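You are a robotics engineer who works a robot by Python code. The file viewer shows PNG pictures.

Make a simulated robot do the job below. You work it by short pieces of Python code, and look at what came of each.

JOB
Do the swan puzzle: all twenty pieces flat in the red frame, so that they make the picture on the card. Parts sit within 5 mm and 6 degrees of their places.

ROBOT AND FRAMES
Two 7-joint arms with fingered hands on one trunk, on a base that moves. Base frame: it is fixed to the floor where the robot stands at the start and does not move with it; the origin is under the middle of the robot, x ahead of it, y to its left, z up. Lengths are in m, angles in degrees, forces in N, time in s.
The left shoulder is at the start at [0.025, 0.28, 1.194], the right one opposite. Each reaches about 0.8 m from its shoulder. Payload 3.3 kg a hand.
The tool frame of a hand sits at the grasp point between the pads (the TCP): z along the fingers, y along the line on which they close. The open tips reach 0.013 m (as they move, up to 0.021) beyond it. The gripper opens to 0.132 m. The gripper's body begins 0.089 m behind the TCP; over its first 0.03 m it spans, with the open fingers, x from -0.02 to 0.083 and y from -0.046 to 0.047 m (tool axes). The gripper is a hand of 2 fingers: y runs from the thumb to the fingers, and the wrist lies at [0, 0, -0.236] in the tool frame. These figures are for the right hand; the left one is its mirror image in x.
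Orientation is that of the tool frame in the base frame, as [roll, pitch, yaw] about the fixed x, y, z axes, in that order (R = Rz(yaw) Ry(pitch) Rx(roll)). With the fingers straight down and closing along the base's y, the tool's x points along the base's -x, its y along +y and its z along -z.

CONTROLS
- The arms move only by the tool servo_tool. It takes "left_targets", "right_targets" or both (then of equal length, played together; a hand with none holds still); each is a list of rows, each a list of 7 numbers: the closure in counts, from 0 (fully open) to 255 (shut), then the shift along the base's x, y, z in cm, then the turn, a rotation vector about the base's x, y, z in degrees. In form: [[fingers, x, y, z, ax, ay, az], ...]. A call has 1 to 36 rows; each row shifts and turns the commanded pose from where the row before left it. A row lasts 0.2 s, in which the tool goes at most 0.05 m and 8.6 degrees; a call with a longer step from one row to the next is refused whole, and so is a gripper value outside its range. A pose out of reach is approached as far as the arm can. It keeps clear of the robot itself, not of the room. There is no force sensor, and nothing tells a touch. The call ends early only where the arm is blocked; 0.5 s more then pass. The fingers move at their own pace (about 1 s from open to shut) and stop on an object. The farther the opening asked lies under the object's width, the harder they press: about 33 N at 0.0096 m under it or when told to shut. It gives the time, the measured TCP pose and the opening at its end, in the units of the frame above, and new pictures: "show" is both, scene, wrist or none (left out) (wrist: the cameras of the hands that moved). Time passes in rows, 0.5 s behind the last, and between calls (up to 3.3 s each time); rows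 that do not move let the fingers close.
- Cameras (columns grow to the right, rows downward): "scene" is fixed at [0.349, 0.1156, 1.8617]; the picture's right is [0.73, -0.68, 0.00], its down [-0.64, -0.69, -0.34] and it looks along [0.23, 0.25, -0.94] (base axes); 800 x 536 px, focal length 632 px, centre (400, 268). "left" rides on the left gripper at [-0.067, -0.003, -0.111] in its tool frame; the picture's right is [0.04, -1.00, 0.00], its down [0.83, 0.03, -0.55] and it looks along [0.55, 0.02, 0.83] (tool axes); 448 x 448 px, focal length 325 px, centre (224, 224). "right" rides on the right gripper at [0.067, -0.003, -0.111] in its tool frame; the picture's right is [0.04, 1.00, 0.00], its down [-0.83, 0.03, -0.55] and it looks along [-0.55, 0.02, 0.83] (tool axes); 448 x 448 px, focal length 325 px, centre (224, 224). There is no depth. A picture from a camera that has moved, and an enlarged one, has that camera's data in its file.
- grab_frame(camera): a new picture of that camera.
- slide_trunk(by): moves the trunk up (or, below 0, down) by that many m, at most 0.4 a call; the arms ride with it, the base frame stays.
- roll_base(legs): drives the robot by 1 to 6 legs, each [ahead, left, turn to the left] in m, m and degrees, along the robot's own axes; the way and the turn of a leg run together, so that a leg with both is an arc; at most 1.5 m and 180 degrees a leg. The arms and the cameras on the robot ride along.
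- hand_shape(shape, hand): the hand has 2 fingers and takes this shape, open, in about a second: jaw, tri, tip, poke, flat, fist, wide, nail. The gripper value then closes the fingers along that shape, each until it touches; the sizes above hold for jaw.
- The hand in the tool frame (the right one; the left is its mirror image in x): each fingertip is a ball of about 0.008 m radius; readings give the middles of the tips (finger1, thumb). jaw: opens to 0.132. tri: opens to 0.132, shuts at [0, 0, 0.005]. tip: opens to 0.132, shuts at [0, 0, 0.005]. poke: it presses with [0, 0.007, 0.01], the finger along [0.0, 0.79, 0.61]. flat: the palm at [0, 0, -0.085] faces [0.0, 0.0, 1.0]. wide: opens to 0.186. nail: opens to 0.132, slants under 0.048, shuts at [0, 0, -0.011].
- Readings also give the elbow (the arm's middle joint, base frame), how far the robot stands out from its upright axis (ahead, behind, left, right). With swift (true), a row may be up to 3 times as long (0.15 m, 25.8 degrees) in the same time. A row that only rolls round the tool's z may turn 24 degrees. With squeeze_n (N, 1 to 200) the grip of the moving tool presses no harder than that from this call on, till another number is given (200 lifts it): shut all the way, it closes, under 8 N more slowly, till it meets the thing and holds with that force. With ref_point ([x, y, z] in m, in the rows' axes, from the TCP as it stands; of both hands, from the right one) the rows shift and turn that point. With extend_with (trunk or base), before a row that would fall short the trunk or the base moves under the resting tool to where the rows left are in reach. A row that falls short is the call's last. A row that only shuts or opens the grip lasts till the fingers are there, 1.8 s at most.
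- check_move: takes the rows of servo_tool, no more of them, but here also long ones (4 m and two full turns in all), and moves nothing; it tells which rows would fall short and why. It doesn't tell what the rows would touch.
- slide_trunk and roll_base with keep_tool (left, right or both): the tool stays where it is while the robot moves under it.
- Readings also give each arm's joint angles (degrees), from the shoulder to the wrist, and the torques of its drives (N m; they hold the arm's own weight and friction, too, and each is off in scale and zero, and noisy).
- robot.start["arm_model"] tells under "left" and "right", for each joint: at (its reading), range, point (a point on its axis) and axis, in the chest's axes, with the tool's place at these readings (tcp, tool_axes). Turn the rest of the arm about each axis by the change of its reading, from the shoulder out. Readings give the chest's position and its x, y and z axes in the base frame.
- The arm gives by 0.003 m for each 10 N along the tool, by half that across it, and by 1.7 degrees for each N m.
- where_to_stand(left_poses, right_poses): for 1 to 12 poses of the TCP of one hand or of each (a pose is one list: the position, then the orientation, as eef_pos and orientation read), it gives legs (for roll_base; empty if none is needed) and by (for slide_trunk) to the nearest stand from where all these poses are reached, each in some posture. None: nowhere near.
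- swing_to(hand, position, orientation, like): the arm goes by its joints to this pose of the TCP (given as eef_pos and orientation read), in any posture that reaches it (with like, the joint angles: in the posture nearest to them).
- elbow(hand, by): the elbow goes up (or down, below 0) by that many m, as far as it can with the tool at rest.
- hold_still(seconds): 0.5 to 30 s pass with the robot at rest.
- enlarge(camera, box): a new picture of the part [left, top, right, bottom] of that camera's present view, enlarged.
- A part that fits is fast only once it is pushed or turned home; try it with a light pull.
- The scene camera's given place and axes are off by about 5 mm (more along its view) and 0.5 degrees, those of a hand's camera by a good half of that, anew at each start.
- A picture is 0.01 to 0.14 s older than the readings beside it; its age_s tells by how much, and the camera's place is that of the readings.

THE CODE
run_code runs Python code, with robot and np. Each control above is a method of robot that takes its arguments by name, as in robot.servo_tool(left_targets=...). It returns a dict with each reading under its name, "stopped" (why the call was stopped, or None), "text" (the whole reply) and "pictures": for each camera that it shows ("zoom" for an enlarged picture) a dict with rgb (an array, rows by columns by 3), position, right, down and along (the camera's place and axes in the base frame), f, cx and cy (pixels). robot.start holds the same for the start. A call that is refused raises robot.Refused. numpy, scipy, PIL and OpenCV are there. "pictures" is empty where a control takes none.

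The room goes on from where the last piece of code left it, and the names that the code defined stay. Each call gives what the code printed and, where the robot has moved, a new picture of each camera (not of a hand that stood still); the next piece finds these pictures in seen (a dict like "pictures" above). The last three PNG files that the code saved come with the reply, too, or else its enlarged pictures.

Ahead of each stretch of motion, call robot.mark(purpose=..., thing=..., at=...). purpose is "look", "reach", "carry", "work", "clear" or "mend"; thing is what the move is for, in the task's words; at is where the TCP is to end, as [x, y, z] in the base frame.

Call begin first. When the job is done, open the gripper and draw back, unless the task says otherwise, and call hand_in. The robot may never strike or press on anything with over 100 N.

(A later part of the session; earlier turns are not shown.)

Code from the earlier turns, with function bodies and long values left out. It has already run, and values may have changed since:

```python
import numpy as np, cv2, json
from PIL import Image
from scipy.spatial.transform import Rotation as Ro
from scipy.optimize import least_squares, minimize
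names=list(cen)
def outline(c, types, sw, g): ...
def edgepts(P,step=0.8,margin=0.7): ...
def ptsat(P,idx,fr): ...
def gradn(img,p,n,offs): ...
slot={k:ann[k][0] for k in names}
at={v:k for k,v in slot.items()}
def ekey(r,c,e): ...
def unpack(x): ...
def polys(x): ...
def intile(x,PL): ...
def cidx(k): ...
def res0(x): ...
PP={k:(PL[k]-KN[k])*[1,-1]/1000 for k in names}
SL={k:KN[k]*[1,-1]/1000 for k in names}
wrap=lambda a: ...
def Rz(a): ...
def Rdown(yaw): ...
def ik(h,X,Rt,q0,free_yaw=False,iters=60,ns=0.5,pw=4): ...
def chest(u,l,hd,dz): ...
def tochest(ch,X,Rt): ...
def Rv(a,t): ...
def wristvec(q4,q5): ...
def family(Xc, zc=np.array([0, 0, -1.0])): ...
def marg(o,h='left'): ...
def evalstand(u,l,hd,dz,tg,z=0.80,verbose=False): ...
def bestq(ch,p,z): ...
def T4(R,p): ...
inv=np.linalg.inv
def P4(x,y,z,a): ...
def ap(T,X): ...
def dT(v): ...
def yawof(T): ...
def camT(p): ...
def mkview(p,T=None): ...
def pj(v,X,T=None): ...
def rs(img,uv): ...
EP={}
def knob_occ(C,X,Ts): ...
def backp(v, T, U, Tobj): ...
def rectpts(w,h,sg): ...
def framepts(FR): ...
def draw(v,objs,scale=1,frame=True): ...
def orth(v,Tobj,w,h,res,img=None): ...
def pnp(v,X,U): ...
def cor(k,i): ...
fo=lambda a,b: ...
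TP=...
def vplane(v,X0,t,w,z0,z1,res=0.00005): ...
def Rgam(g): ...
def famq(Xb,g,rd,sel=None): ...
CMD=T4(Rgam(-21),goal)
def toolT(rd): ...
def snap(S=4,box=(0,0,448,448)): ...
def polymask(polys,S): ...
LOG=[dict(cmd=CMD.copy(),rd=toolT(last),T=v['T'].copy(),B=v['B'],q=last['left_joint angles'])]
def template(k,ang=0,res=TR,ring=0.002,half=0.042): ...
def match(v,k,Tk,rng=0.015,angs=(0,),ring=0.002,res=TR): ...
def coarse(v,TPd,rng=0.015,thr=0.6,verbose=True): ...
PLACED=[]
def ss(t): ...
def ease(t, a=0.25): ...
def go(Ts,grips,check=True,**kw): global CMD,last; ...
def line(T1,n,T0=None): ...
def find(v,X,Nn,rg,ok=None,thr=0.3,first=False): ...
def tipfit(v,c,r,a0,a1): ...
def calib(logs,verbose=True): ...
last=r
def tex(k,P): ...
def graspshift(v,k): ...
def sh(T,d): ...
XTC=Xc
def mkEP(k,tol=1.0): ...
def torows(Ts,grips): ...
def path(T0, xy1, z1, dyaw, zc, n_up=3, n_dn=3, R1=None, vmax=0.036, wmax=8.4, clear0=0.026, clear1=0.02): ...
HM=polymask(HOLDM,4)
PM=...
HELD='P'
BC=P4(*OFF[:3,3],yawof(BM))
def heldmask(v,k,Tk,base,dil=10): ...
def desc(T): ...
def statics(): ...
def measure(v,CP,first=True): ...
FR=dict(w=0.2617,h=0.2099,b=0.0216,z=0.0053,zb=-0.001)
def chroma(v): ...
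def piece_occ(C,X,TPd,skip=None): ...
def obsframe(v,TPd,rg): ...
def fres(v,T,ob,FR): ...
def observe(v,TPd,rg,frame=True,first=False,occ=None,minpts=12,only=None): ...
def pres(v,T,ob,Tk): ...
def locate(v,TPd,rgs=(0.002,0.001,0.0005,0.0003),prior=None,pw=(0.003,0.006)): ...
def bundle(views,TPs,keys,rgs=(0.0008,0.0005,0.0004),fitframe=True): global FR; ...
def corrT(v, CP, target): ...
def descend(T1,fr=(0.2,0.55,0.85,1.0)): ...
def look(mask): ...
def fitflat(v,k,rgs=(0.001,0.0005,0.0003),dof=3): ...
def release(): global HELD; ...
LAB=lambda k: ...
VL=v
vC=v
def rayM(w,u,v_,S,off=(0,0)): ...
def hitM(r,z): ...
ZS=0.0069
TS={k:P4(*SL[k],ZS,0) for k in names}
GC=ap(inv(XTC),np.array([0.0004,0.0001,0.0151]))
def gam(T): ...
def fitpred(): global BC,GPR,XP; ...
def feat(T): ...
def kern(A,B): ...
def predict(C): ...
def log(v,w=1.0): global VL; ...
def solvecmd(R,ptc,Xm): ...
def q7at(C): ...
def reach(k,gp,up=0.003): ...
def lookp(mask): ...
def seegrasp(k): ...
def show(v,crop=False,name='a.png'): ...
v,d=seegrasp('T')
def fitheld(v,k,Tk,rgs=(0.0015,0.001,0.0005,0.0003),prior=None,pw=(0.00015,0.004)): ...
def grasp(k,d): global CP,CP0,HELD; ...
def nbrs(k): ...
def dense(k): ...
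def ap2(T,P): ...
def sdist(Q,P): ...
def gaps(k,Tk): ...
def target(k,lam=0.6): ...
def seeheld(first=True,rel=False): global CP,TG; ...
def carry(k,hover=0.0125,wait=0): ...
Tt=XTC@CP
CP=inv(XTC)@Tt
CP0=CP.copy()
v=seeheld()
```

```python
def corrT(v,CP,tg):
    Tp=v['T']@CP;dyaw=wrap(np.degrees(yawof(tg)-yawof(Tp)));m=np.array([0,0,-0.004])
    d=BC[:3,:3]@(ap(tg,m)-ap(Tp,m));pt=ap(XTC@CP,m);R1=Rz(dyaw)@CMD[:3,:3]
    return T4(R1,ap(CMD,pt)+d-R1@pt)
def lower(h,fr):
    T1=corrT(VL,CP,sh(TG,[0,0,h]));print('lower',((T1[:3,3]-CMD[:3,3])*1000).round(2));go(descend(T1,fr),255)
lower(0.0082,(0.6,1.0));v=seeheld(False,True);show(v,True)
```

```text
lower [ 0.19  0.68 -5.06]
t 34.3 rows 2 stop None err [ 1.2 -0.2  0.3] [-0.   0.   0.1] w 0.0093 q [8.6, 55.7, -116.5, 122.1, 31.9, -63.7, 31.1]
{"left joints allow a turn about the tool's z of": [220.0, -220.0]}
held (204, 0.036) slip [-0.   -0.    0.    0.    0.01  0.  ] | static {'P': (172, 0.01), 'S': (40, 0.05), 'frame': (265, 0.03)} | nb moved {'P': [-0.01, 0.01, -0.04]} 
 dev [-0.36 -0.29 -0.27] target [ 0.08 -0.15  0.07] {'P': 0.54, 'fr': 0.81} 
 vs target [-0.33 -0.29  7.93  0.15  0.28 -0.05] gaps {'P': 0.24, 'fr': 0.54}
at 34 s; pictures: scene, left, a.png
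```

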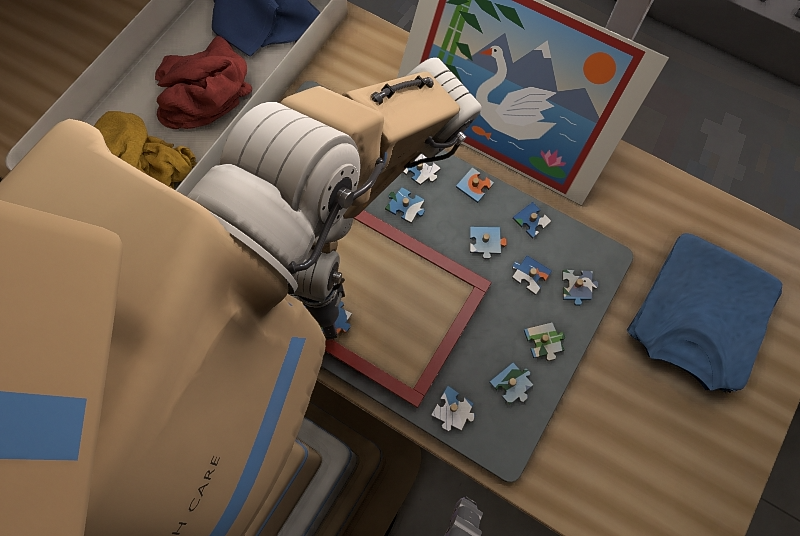

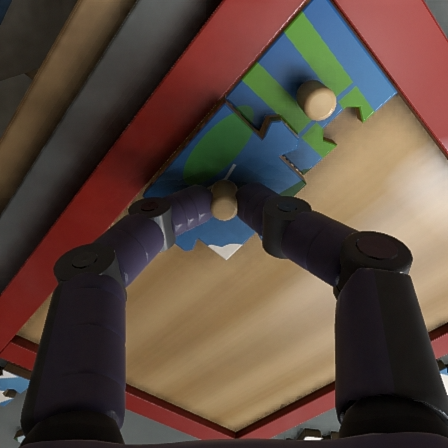

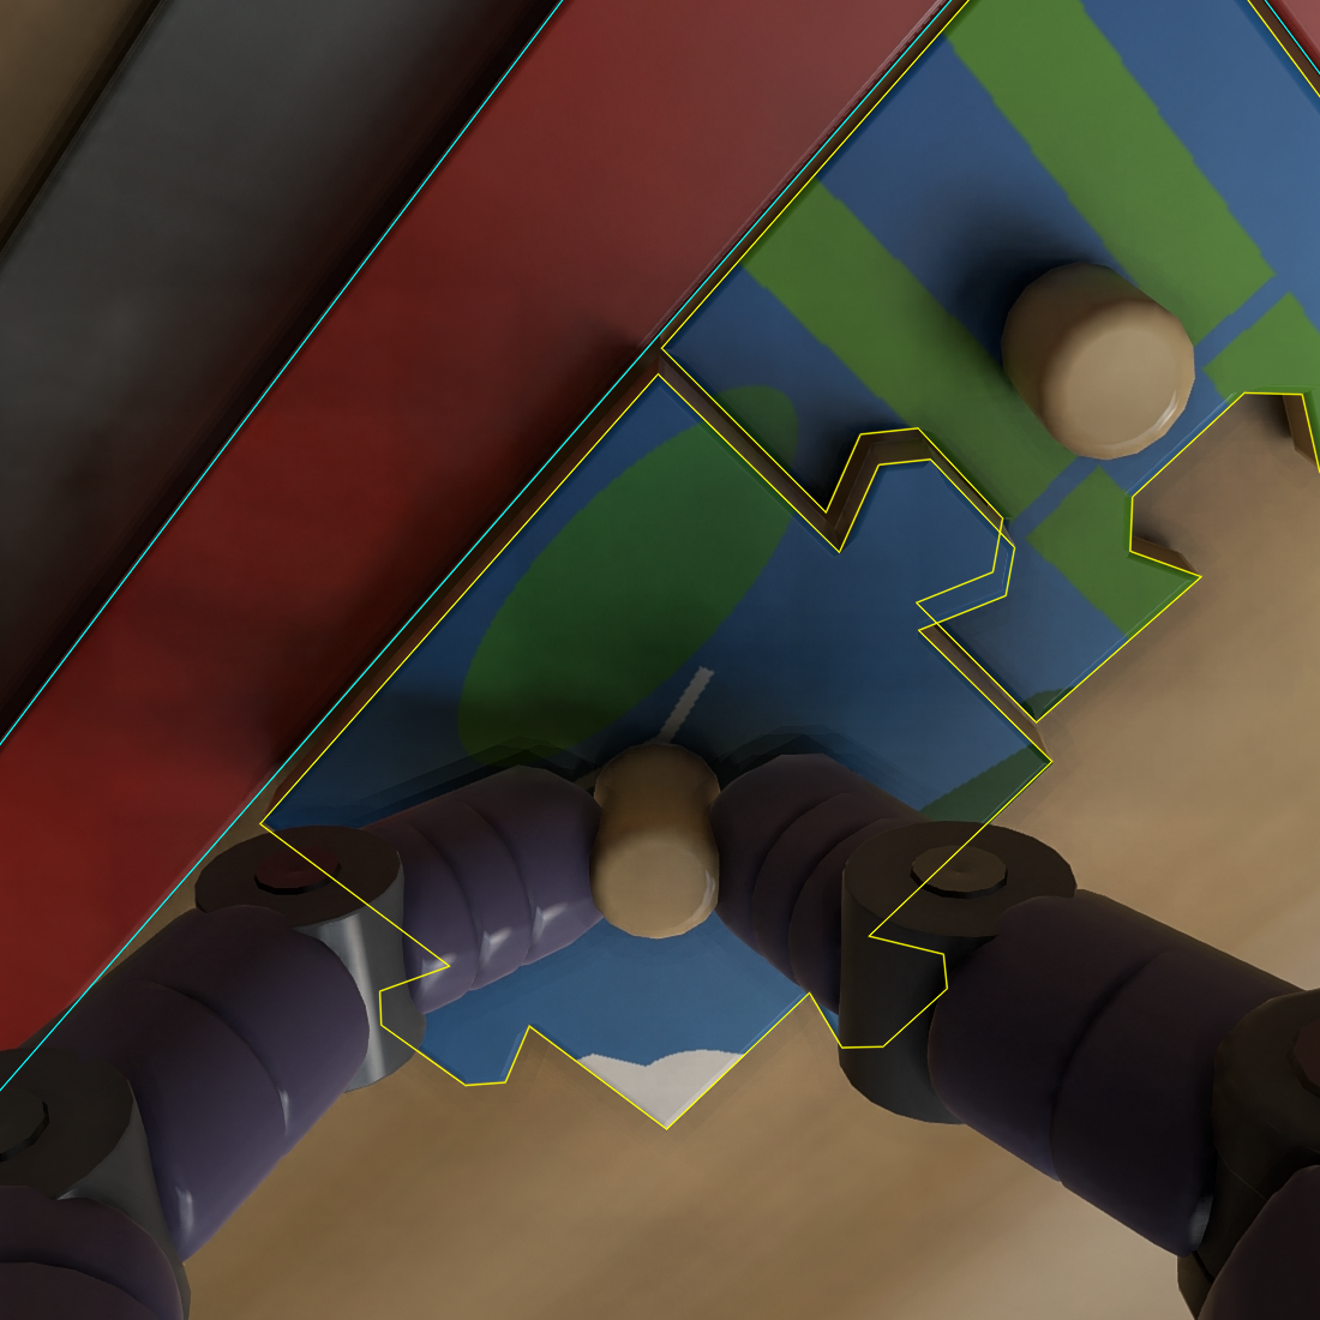

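```python
last=robot.hold_still(seconds=0.5);print(last['time_s'],last['left_joint angles'],last['chest position'])
v=seeheld(False,True)
```

```text
34.8 [8.6, 55.8, -116.5, 122.2, 31.8, -63.7, 31.1] [0.1803, 0.3073, 1.383]
held (204, 0.04) slip [ 0.   -0.01 -0.   -0.01  0.   -0.01] | static {'P': (172, 0.02), 'S': (56, 0.03), 'frame': (265, 0.03)} | nb moved {'P': [-0.01, 0.01, -0.01]} 
 dev [-0.09 -0.01  0.09] target [ 0.08 -0.15  0.06] {'P': 0.54, 'fr': 0.81} 
 vs target [-0.41 -0.31  8.02  0.14  0.31 -0.1 ] gaps {'P': 0.18, 'fr': 0.51}
at 35 s; pictures: scene, 650_zoom.png, 651_zoom.png, 652_zoom.png
```

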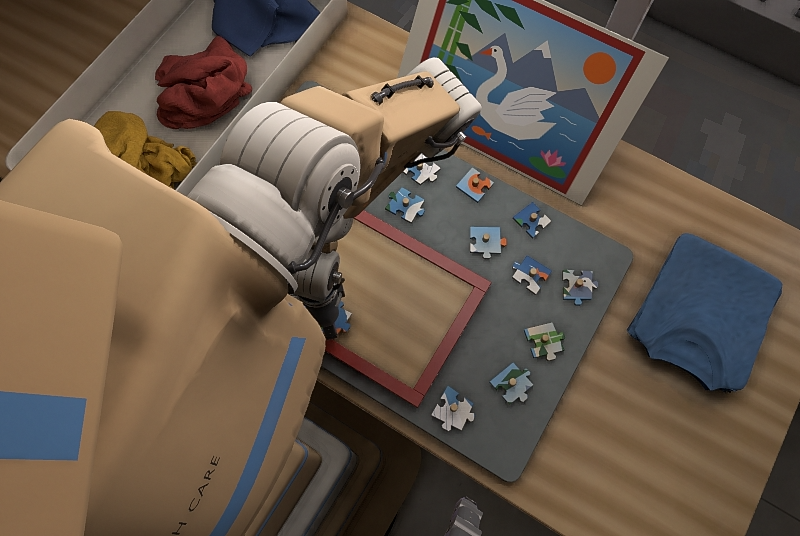

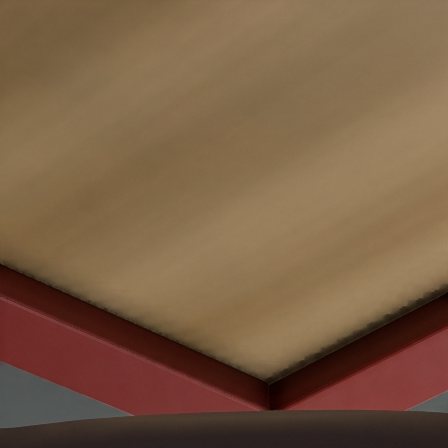

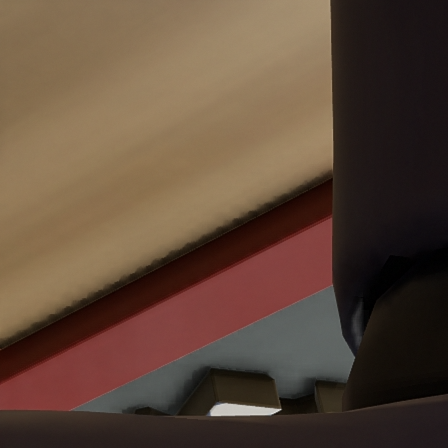

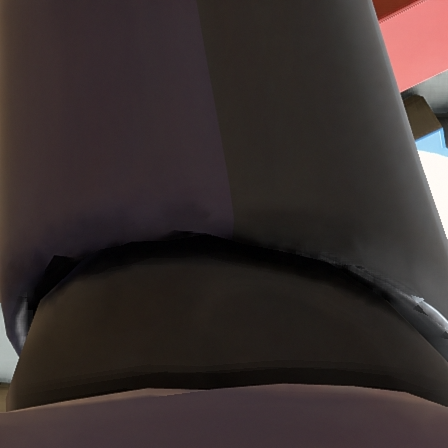

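```python
lower(0.0,(0.04,0.3,0.7,1.0));v=seeheld(False,True);show(v,True)
```

```text
lower [ 0.41 -0.34 -8.02]
t 35.9 rows 4 stop None err [-0.4  0.   1.7] [-0.   0.  -0.1] w 0.0093 q [8.4, 55.3, -115.3, 120.3, 28.3, -62.8, 33.9]
{"left joints allow a turn about the tool's z of": [230.0, -220.0]}
held (208, 0.029) slip [-0.04 -0.09  0.01 -0.04 -0.07 -0.24] | static {'P': (167, 0.0), 'S': (39, 0.05), 'frame': (225, 0.02)} | nb moved {'P': [0.0, 0.01, 0.03]} 
 dev [-0.1  -0.04  0.21] target [ 0.08 -0.14  0.06] {'P': 0.55, 'fr': 0.82} 
 vs target [-0.12 -0.14  0.22  0.11  0.22 -0.35] gaps {'P': 0.44, 'fr': 0.58}
at 36 s; pictures: scene, left, a.png
```

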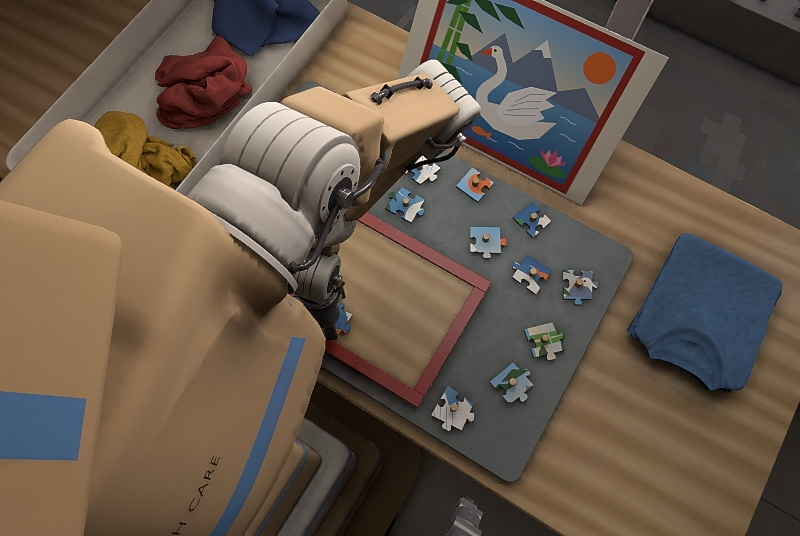

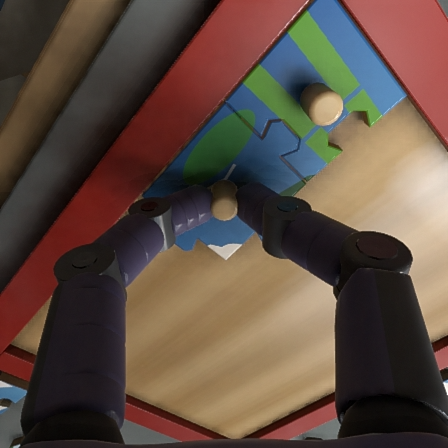

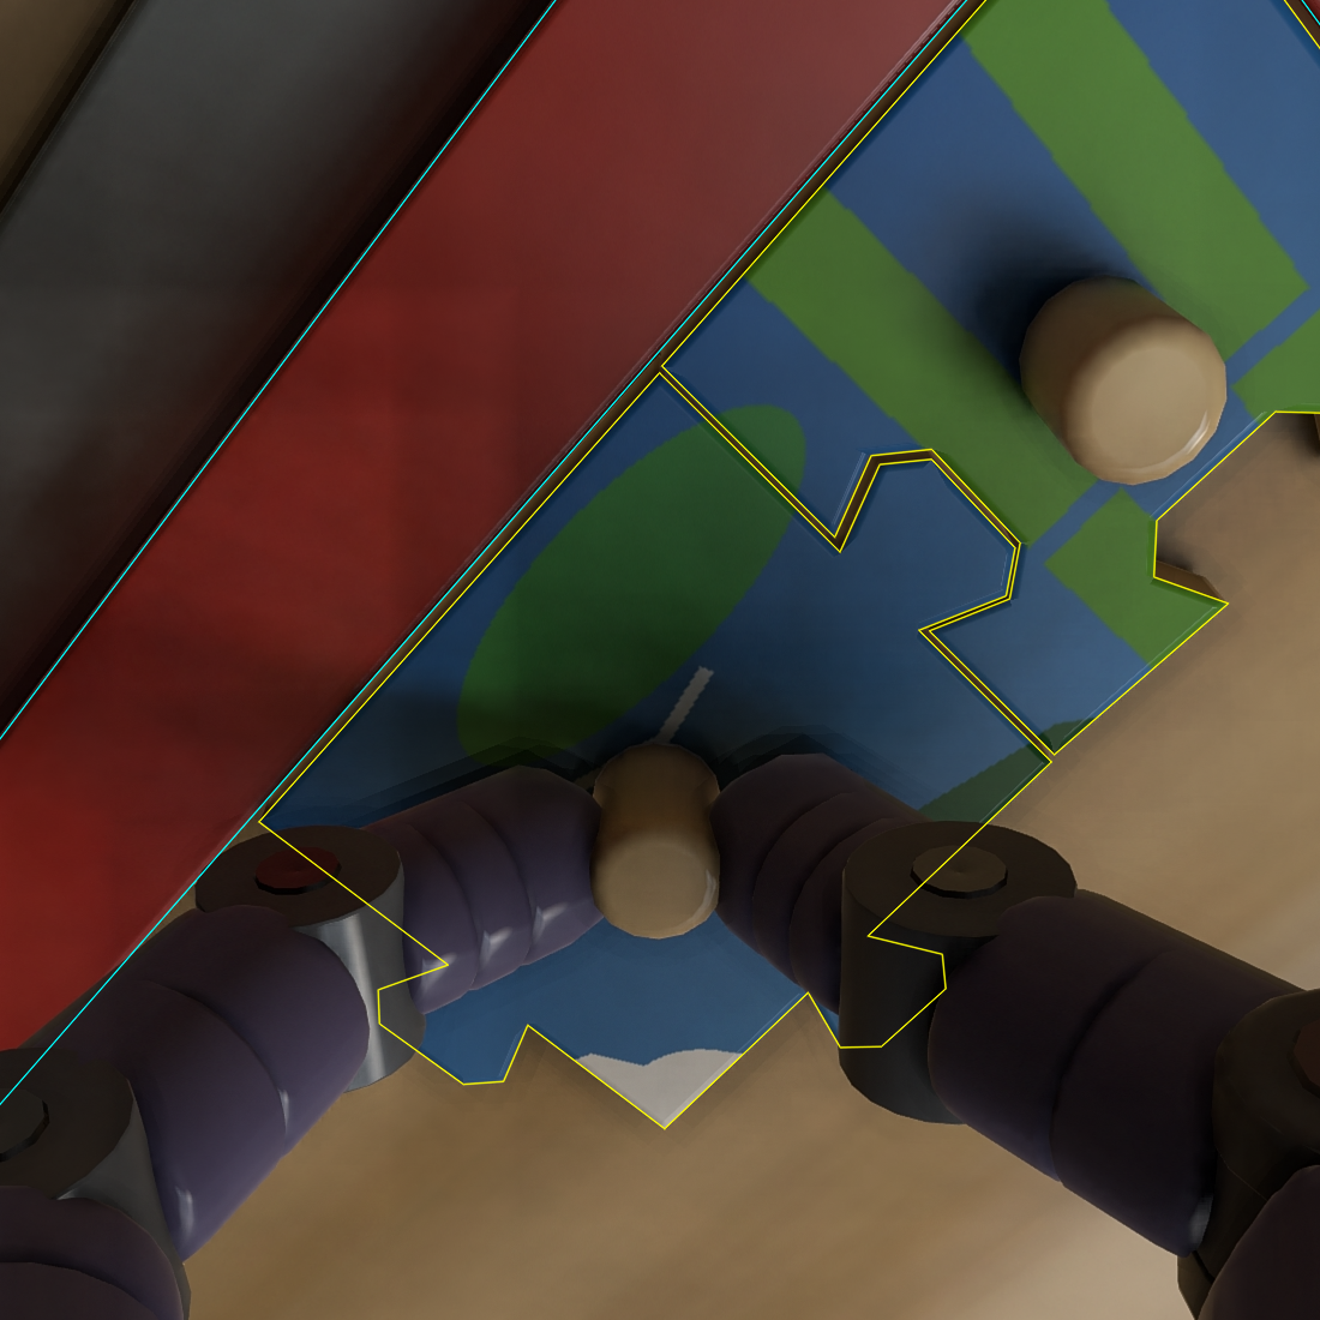

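```python
def letgo():
    k=release();v=lookp(PM);v['T']=VL['T']@inv(VL['cmd']@XTC)@CMD@XTC
    info=locate(v,{a:T for a,T in TP.items() if a!=k},(0.0015,0.0008,0.0004,0.0003),pw=(0.0015,0.003))
    T0=TP[k].copy();fitflat(v,k,(0.0005,0.0003));T1=TP[k].copy();f6=fitflat(v,k,(0.0003,),dof=6);T6=TP[k];TP[k]=T1
    nb={}
    for n in nbrs(k):
        if n in v['obs'] and len(v['obs'][n][2])>110:
            Tn=TP[n].copy();fitflat(v,n,(0.0004,0.0003));nb[n]=desc(inv(Tn)@TP[n])[[0,1,5]].tolist()
    print('released',k,info,f6,'\n shift',desc(inv(T0)@T1)[[0,1,5]],'6dof vs slot',desc(inv(TS[k])@T6),'flat',desc(inv(TS[k])@T1)[[0,1,5]],gaps(k,T1),'nb',nb)
    VIEWS.append((v,list(PLACED)));globals()['VL']=v
    e=desc(inv(TS[k])@T6);assert abs(e[2])<1.0 and max(abs(e[3]),abs(e[4]))<1.5 and f6[1]<0.1,'not flat?'
    return v
VIEWS=[]
def reach(k,gp,up=0.003):
    C=solvecmd(Rgam(gp),GC,TP[k][:3,3]+[0,0,up])
    dyaw=wrap(gp-gam(CMD));q7a=last['left_joint angles'][6];q7b=q7at(C)
    dyaw=min((dyaw-360,dyaw,dyaw+360),key=lambda d:abs(q7a+d-q7b));print('reach',k,'dyaw',round(dyaw),'q7',q7a,round(q7b))
    robot.mark(purpose='reach',thing=LAB(k),at=[float(a) for a in C[:3,3]-[0,0,up]])
    Ts=path(CMD,C[:2,3],C[2,3],dyaw,CMD[2,3],n_up=1,n_dn=5,R1=C[:3,:3])
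    go(Ts+[Ts[-1].copy()],200)
v=letgo();show(v,True,'b.png')
reach('I',-48);v,d=seegrasp('I');show(v)
```

```text
t 38.1 rows 5 stop None err [ 0.4 -0.2  0.9] [ 0.   0.1 -0.1] w 0.0299 q [7.5, 56.7, -119.1, 127.7, 45.1, -65.8, 18.8]
{"left joints allow a turn about the tool's z of": [200.0, -160.0]}
released T {'H': (110, 0.05), 'P': (237, 0.03), 'S': (27, 0.04), 'frame': (313, 0.05)} (213, 0.026) 
 shift [-0.32 -0.26  0.32] 6dof vs slot [-0.3  -0.54  0.02  0.28  0.41  0.13] flat [-0.36 -0.54  0.04] {'P': 0.15, 'fr': 0.43} nb {'P': [-0.02, 0.01, 0.06]}
reach I dyaw -183 q7 18.8 -132
t 44.0 rows 29 stop None err [ 0.7 -0.2 -1.1] [-0.1  0.3  0.4] w 0.0301 q [56.6, 65.6, -116.9, 73.9, -31.0, 0.7, -125.2]
{"left joints allow a turn about the tool's z of": [60.0, -320.0]}
match [0.8823 0.0009 0.0009 0.     0.6238] {'E': (106, 0.06), 'H': (77, 0.04), 'I': (190, 0.04), 'J': (137, 0.04), 'Q': (46, 0.0), 'frame': (221, 0.03)} (190, 0.029) piece moved [ 0.01  0.08  0.    0.    0.   -0.05] 
err vs pred [ 0.31  0.39 -1.2 ] to go [-0.36 -0.4  -1.81]
at 44 s; pictures: scene, left, b.png, a.png
```

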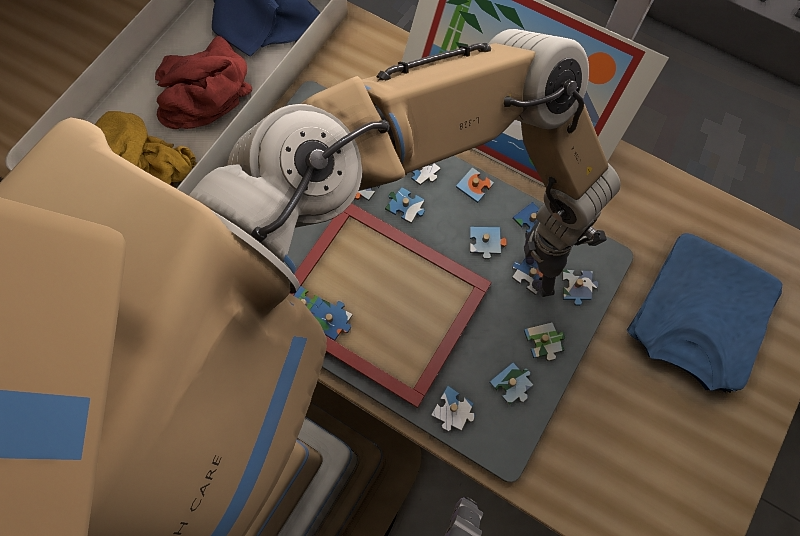

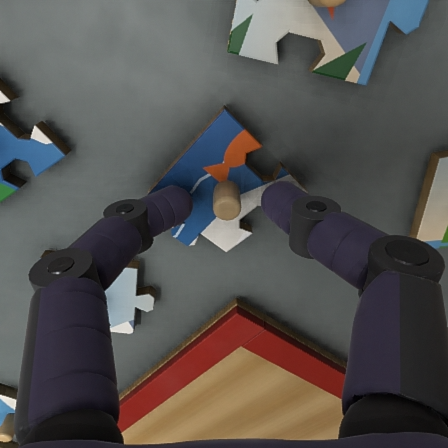

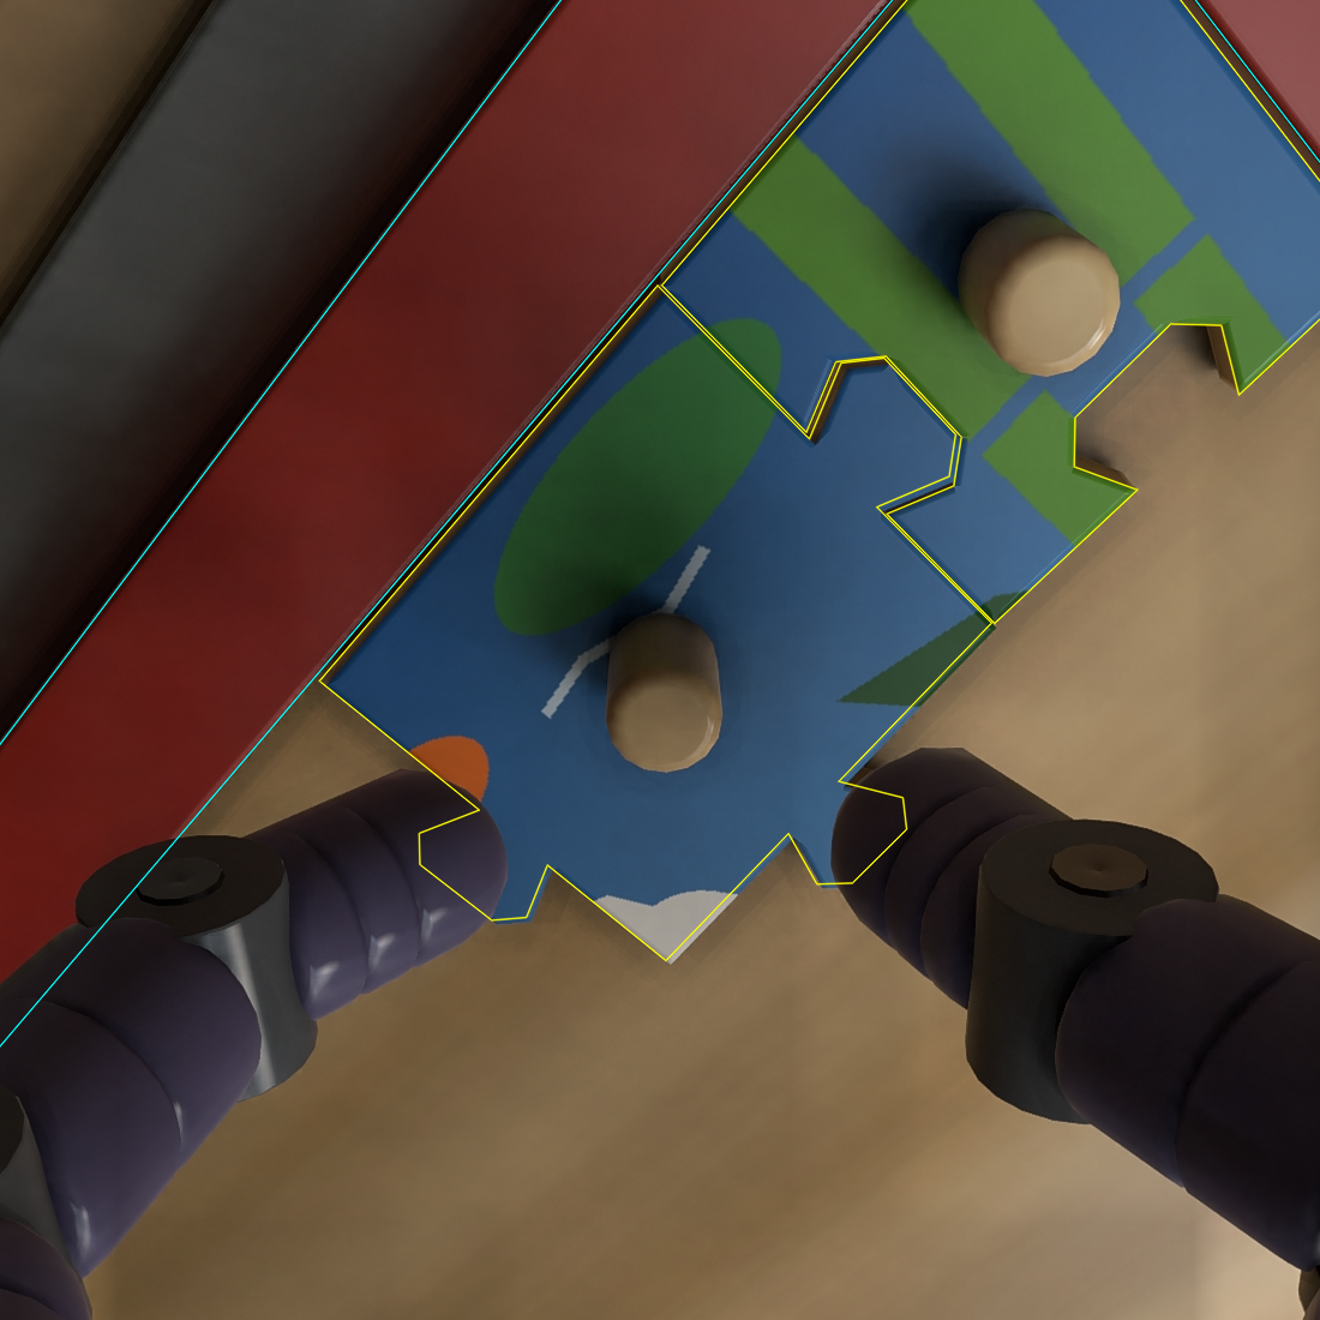

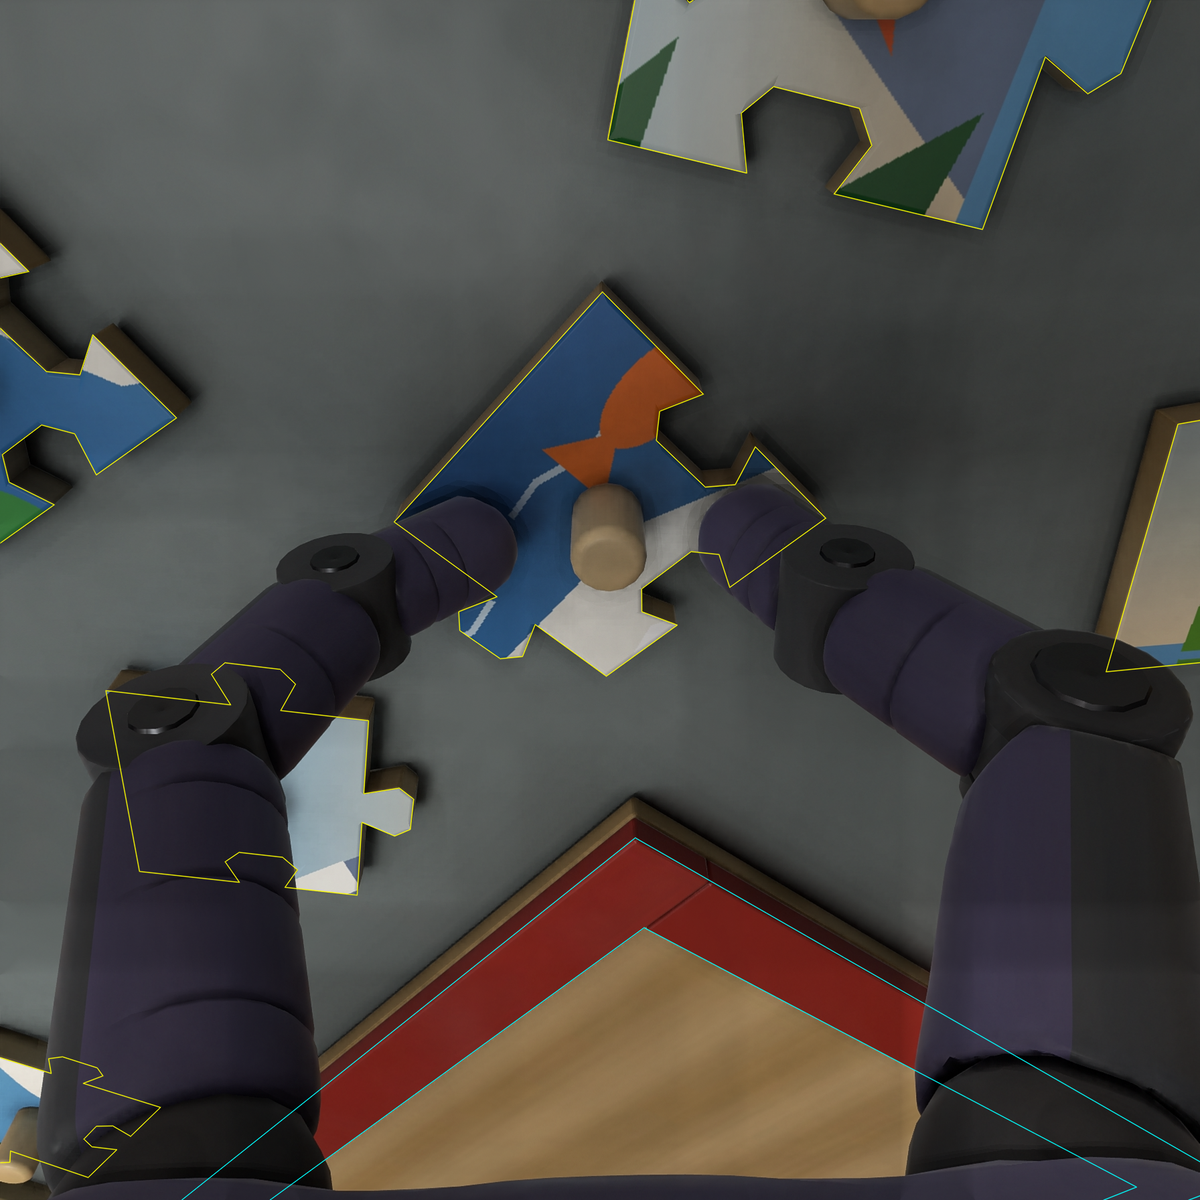

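```python
def find(v,X,Nn,rg,ok=None,thr=0.3,first=False):
    offs=np.linspace(-rg,rg,max(15,int(2*rg/0.00003)|1) if rg<0.0012 else 81)
    u0=pj(v,X);du=(pj(v,X+Nn*1e-4)-u0)/1e-4;L=np.linalg.norm(du,axis=1,keepdims=True)
    U=u0[:,None]+du[:,None]*offs[None,:,None];e=(du/L)[:,None]*1.3
    ri=max(0.0011,min(rg,0.002)+0.0003);Ur=u0[:,None]-du[:,None]*np.array([ri,ri+0.00025])[None,:,None]
    ref=rs(v['g'],Ur).mean(1,keepdims=True)
    def D(a):
        d=a-ref;m=d.mean(-1,keepdims=True);return np.sqrt(((d-m)**2).sum(-1)*1.5+m[...,0]**2*1.5+0.05)
    G=D(rs(v['g'],U+e))-D(rs(v['g'],U-e))
    j=G.argmax(1);h,w=v['g'].shape[:2];i=np.arange(len(X))
    good=(j>0)&(j<len(offs)-1)&(G[i,j]>thr)&(U[...,0].min(1)>3)&(U[...,0].max(1)<w-3)&(U[...,1].min(1)>3)&(U[...,1].max(1)<h-3)
    good&=ap(inv(v['T']),X)[:,2]>0.02
    if v['mask'] is not None: good&=rs(v['mask'],np.concatenate([U[:,::7],Ur],1))[...,0].max(1)==0
    if ok is not None: good&=ok
    return U[i,j],good
def observe(v,TPd,rg,frame=True,first=False,occ=None,minpts=12,only=None):
    C=v['T'][:3,3];o={}
    for k,Tk in TPd.items():
        if only is not None and k not in only: continue
        X=ap(Tk,EP[k][0]);Nn=EP[k][1]@Tk[:3,:3].T
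        u=pj(v,Tk[:3,3]);h,w=v['g'].shape[:2]
        if ap(inv(v['T']),Tk[:3,3])[2]<0.03 or not(-0.3*w<u[0]<1.3*w and -0.3*h<u[1]<1.3*h): continue
        near=[T for T in TPd.values() if np.linalg.norm(T[:2,3]-Tk[:2,3])<0.09]
        ok=~knob_occ(C,X,near);d=C-X;ok&=(d*Nn).sum(1)/d[:,2]>-1.2
        U,g=find(v,X,Nn,rg,ok,first=first)
        if g.sum()>=minpts:o[k]=(EP[k][0][g],EP[k][1][g],U[g])
    if frame:
        ob=obsframe(v,TPd,rg)
        if len(ob[0])>=minpts:o['frame']=ob
    return o
w=VIEWS[-1][0]
print(locate(w,{a:T for a,T in TP.items() if a!='T'},(0.0005,0.0003)))
print(fitflat(w,'T',(0.001,0.0008,0.0005,0.0003)),desc(inv(TS['T'])@TP['T']),gaps('T',TP['T']))
T1=TP['T'].copy();print(fitflat(w,'T',(0.0003,),6),desc(inv(TS['T'])@TP['T']));TP['T']=T1
print(fitflat(w,'P',(0.0005,0.0003)),desc(inv(TS['P'])@TP['P']))
show(w,True,'b.png')
Image.fromarray(orth(w,P4(-0.075,-0.078,ZS,0),0.12,0.08,0.00007)).save('a.png')
```

```text
{'H': (112, 0.04), 'P': (246, 0.03), 'S': (23, 0.04), 'frame': (303, 0.06)}
(240, 0.033) [-0.34  0.3   0.    0.    0.    0.06] {'P': -0.01, 'fr': 1.26}
(241, 0.028) [-0.34  0.27  0.1   0.17  0.24  0.12]
(246, 0.034) [ 0.05 -0.22  0.    0.    0.   -0.03]
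at 44 s; pictures: b.png, a.png
```

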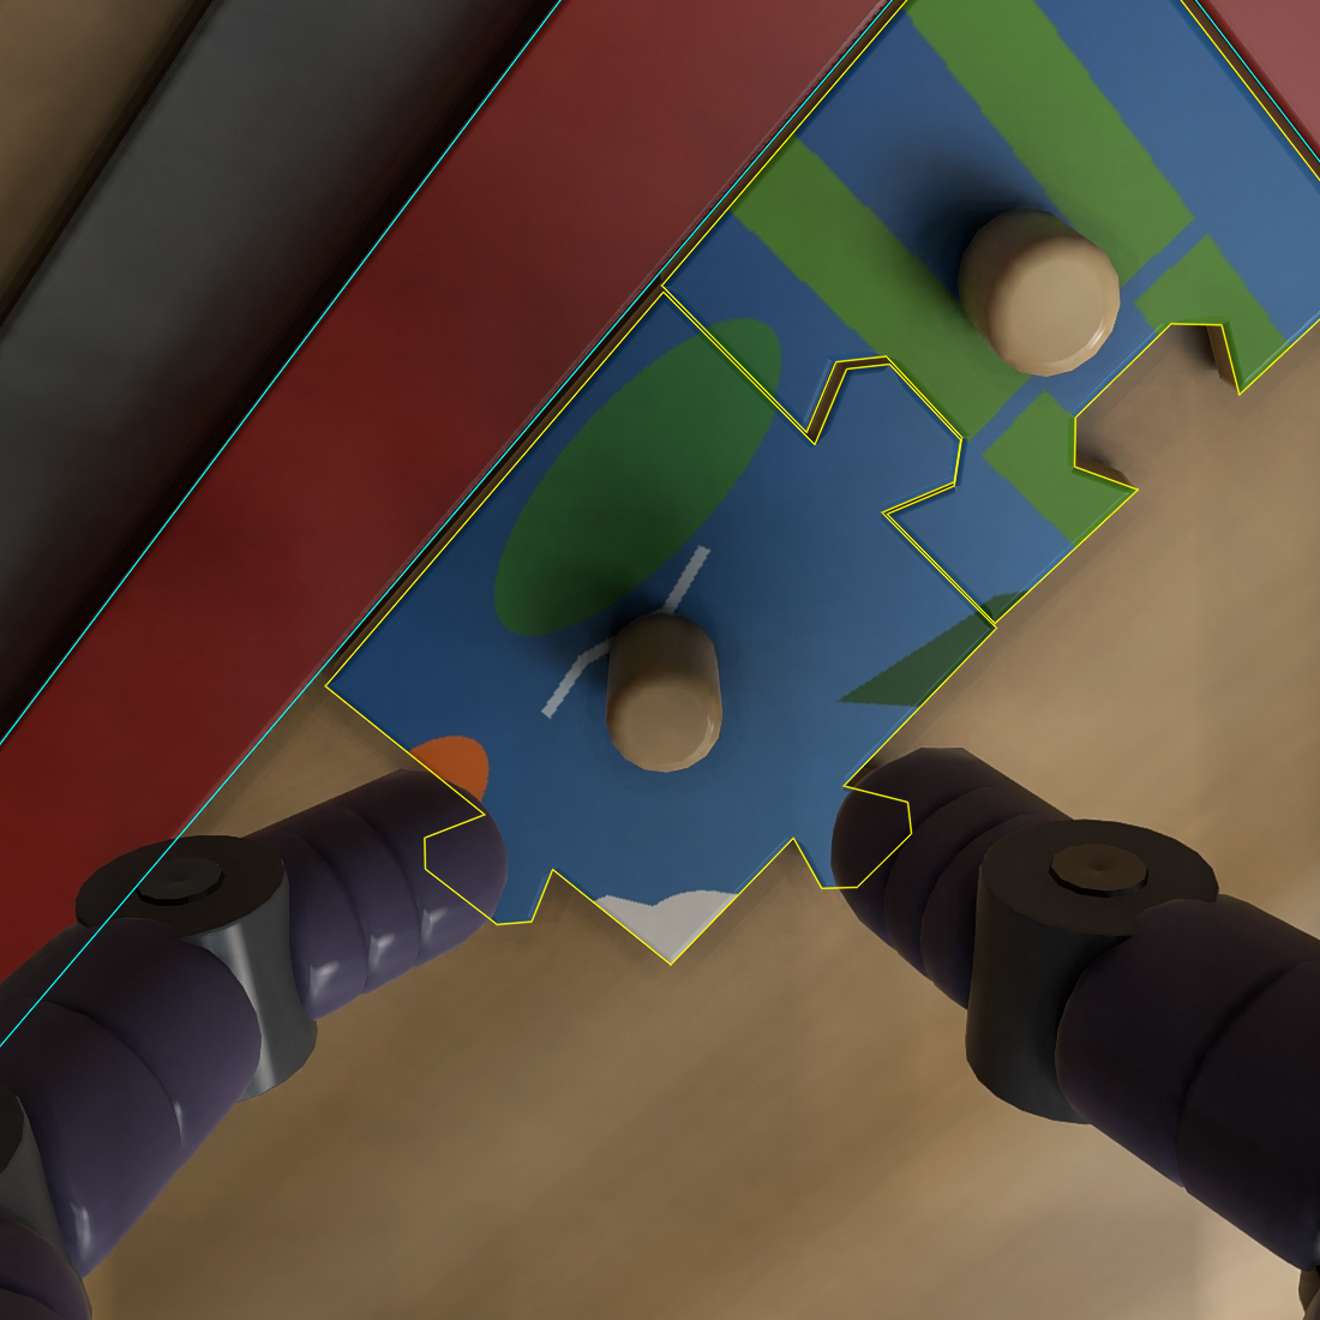

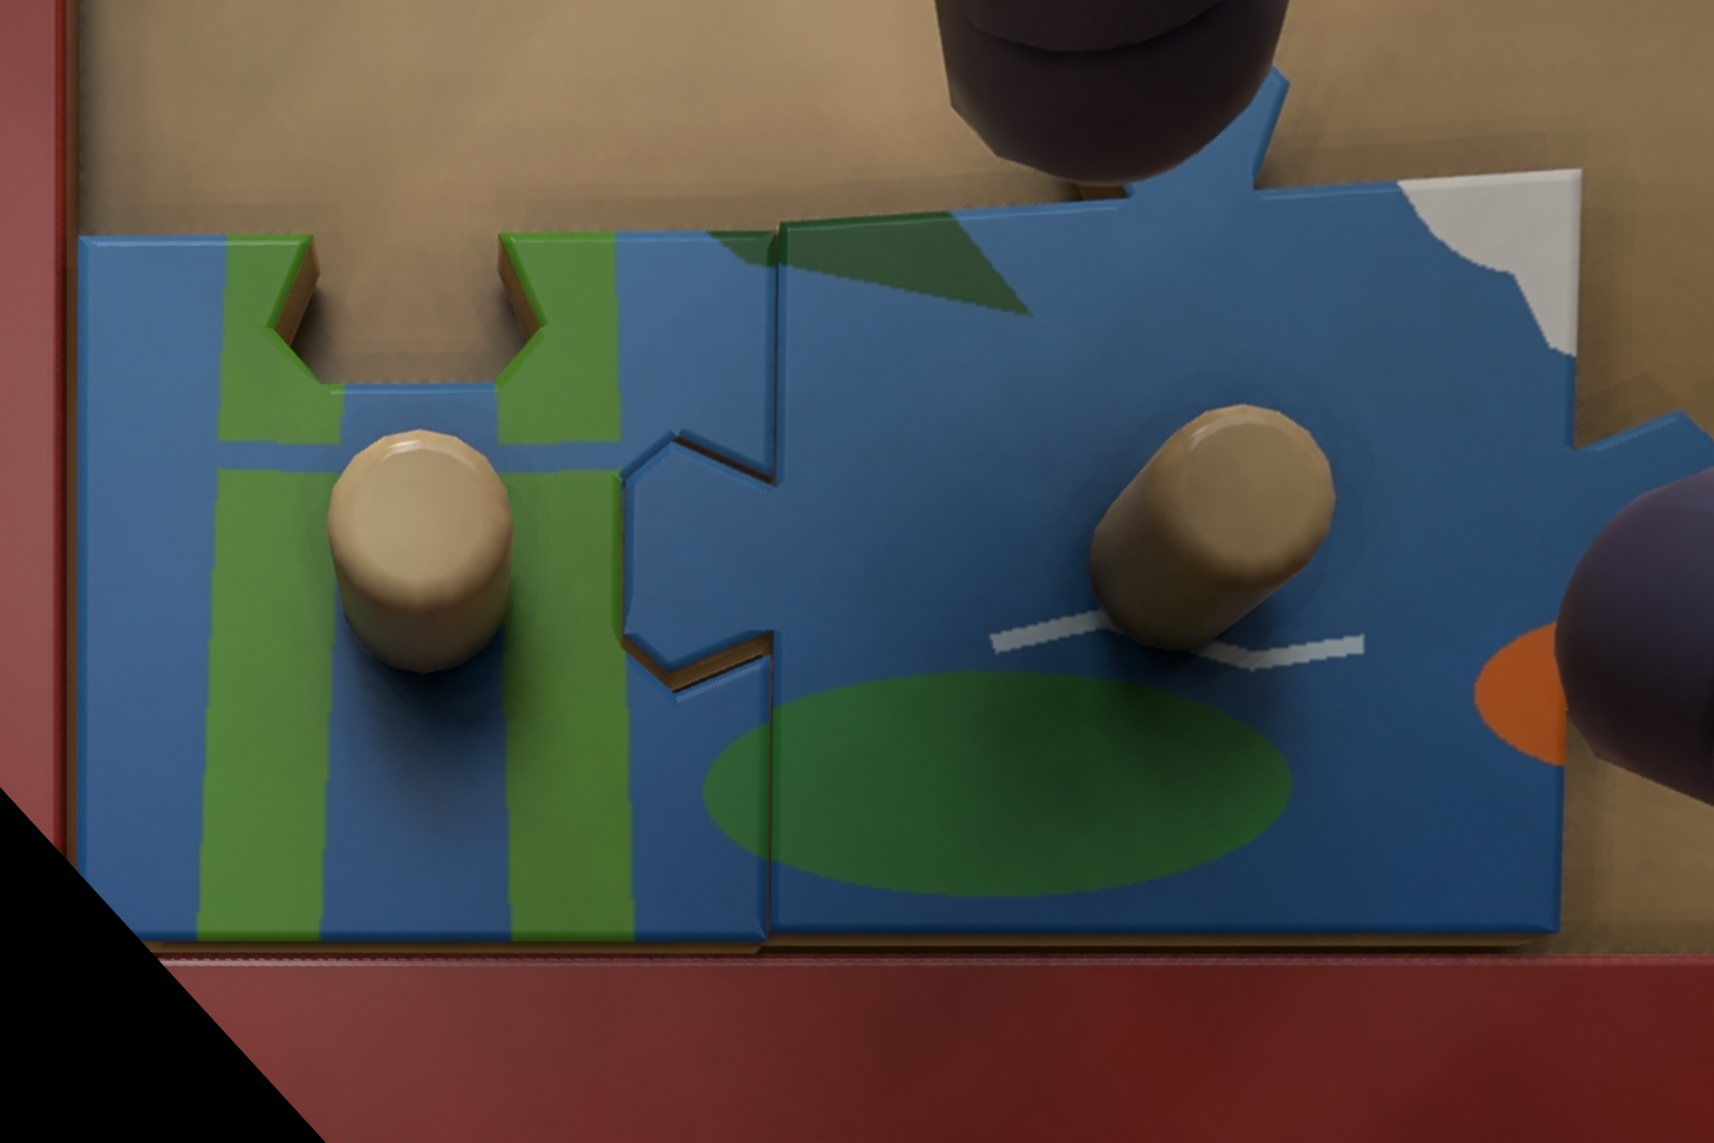

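```python
def grasp(k,d):
    global HELD,CP,CP0
    C=sh(CMD,BC[:3,:3]@d);go([C]+[C.copy() for _ in range(3)],[200,255,255,255],squeeze_n=8);HELD=k
    v=lookp(HM);v['T']=VL['T'].copy();v['T'][:3,3]+=d;T0=v['T'].copy()
    Tk,inf=fitheld(v,k,TP[k],(0.0015,0.001,0.0005,0.0003));v['mask']=heldmask(v,k,Tk,HM,6)
    info=locate(v,statics(),(0.001,0.0005,0.0003),pw=(0.0003,0.001));v['mask']=HM
    Tk,inf=fitheld(v,k,v['T']@inv(T0)@Tk,(0.0005,0.0003),prior=TP[k]);CP=inv(v['T'])@Tk;CP0=CP.copy()
    print(info,'\ncam dev',((v['T']@inv(XTC)-T0@inv(XTC))[:3,3]*1000).round(2),'held',inf,'moved',desc(inv(TP[k])@Tk),'in tool',desc(XTC@CP),last['left_fingertips']);log(v,0.5)
    assert 0.006<last['left_grip_width']<0.0125 and inf[1]<0.08
    return v
def carry(k,hover=0.0100,wait=0):
    Tg=target(k);Tp=VL['T']@CP;rot=wrap(np.degrees(yawof(Tg)-yawof(Tp)))
    R1=Rz(rot)@CMD[:3,:3];C=solvecmd(R1,CP[:3,3],Tg[:3,3]+[0,0,hover])
    e=wrap(np.degrees(yawof(Tg)-yawof(predict(C)@CP)));rot+=e;C=solvecmd(Rz(rot)@CMD[:3,:3],CP[:3,3],Tg[:3,3]+[0,0,hover])
    q7a=last['left_joint angles'][6];q7b=q7at(C);rot=min((rot-360,rot,rot+360),key=lambda d:abs(q7a+d-q7b));print('carry',k,'rot',round(rot),'q7',q7a,round(q7b),'gamma',round(gam(C)))
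    robot.mark(purpose='carry',thing=LAB(k),at=[float(a) for a in C[:3,3]-[0,0,hover]])
    Ts=path(CMD,C[:2,3],C[2,3],rot,CMD[2,3]+0.042,n_up=3,n_dn=6)
    go([CMD.copy()]*wait+Ts+[Ts[-1].copy()],255)
v=grasp('I',d);carry('I');v=seeheld();show(v,True)
```

```text
t 45.9 rows 4 stop None err [0.9 0.1 0.4] [0.  0.2 0.4] w 0.0086 q [56.4, 65.6, -116.9, 73.9, -30.8, 0.5, -125.2]
{"left joints allow a turn about the tool's z of": [60.0, -320.0]}
{'E': (99, 0.07), 'G': (18, 0.03), 'H': (70, 0.02), 'J': (134, 0.05), 'Q': (59, 0.0), 'frame': (208, 0.03)} 
cam dev [-0.36  0.32  0.85] held (172, 0.033) moved [ 0.45 -0.35  0.05  0.03 -0.11 -0.05] in tool [  0.43   0.18  15.91 179.83   0.1   45.35] [[0.0001, 0.0107, 0.0044], [-0.0005, -0.0118, 0.0046]]
carry I rot 183 q7 -125.2 57 gamma 135
t 52.5 rows 32 stop None err [ 0.7 -1.8  0.3] [0.  0.2 0. ] w 0.0083 q [24.5, 56.5, -111.5, 123.9, -14.0, -63.6, 69.9]
{"left joints allow a turn about the tool's z of": [260.0, -220.0]}
held (171, 0.035) slip [-0.1   0.03  0.03  0.09  0.06  0.16] | static {'P': (71, 0.07), 'S': (35, 0.04), 'T': (277, 0.03), 'frame': (233, 0.03)} | nb moved {'T': [-0.01, 0.01, 0.04]} 
 dev [1.19 0.39 0.22] target [-0.29  0.2  -0.05] {'T': 0.48, 'fr': 1.17} 
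 vs target [ 1.1   0.4  10.25 -0.08 -0.02  0.16] gaps {'T': 0.0, 'fr': 1.55}
at 53 s; pictures: scene, left, a.png
```

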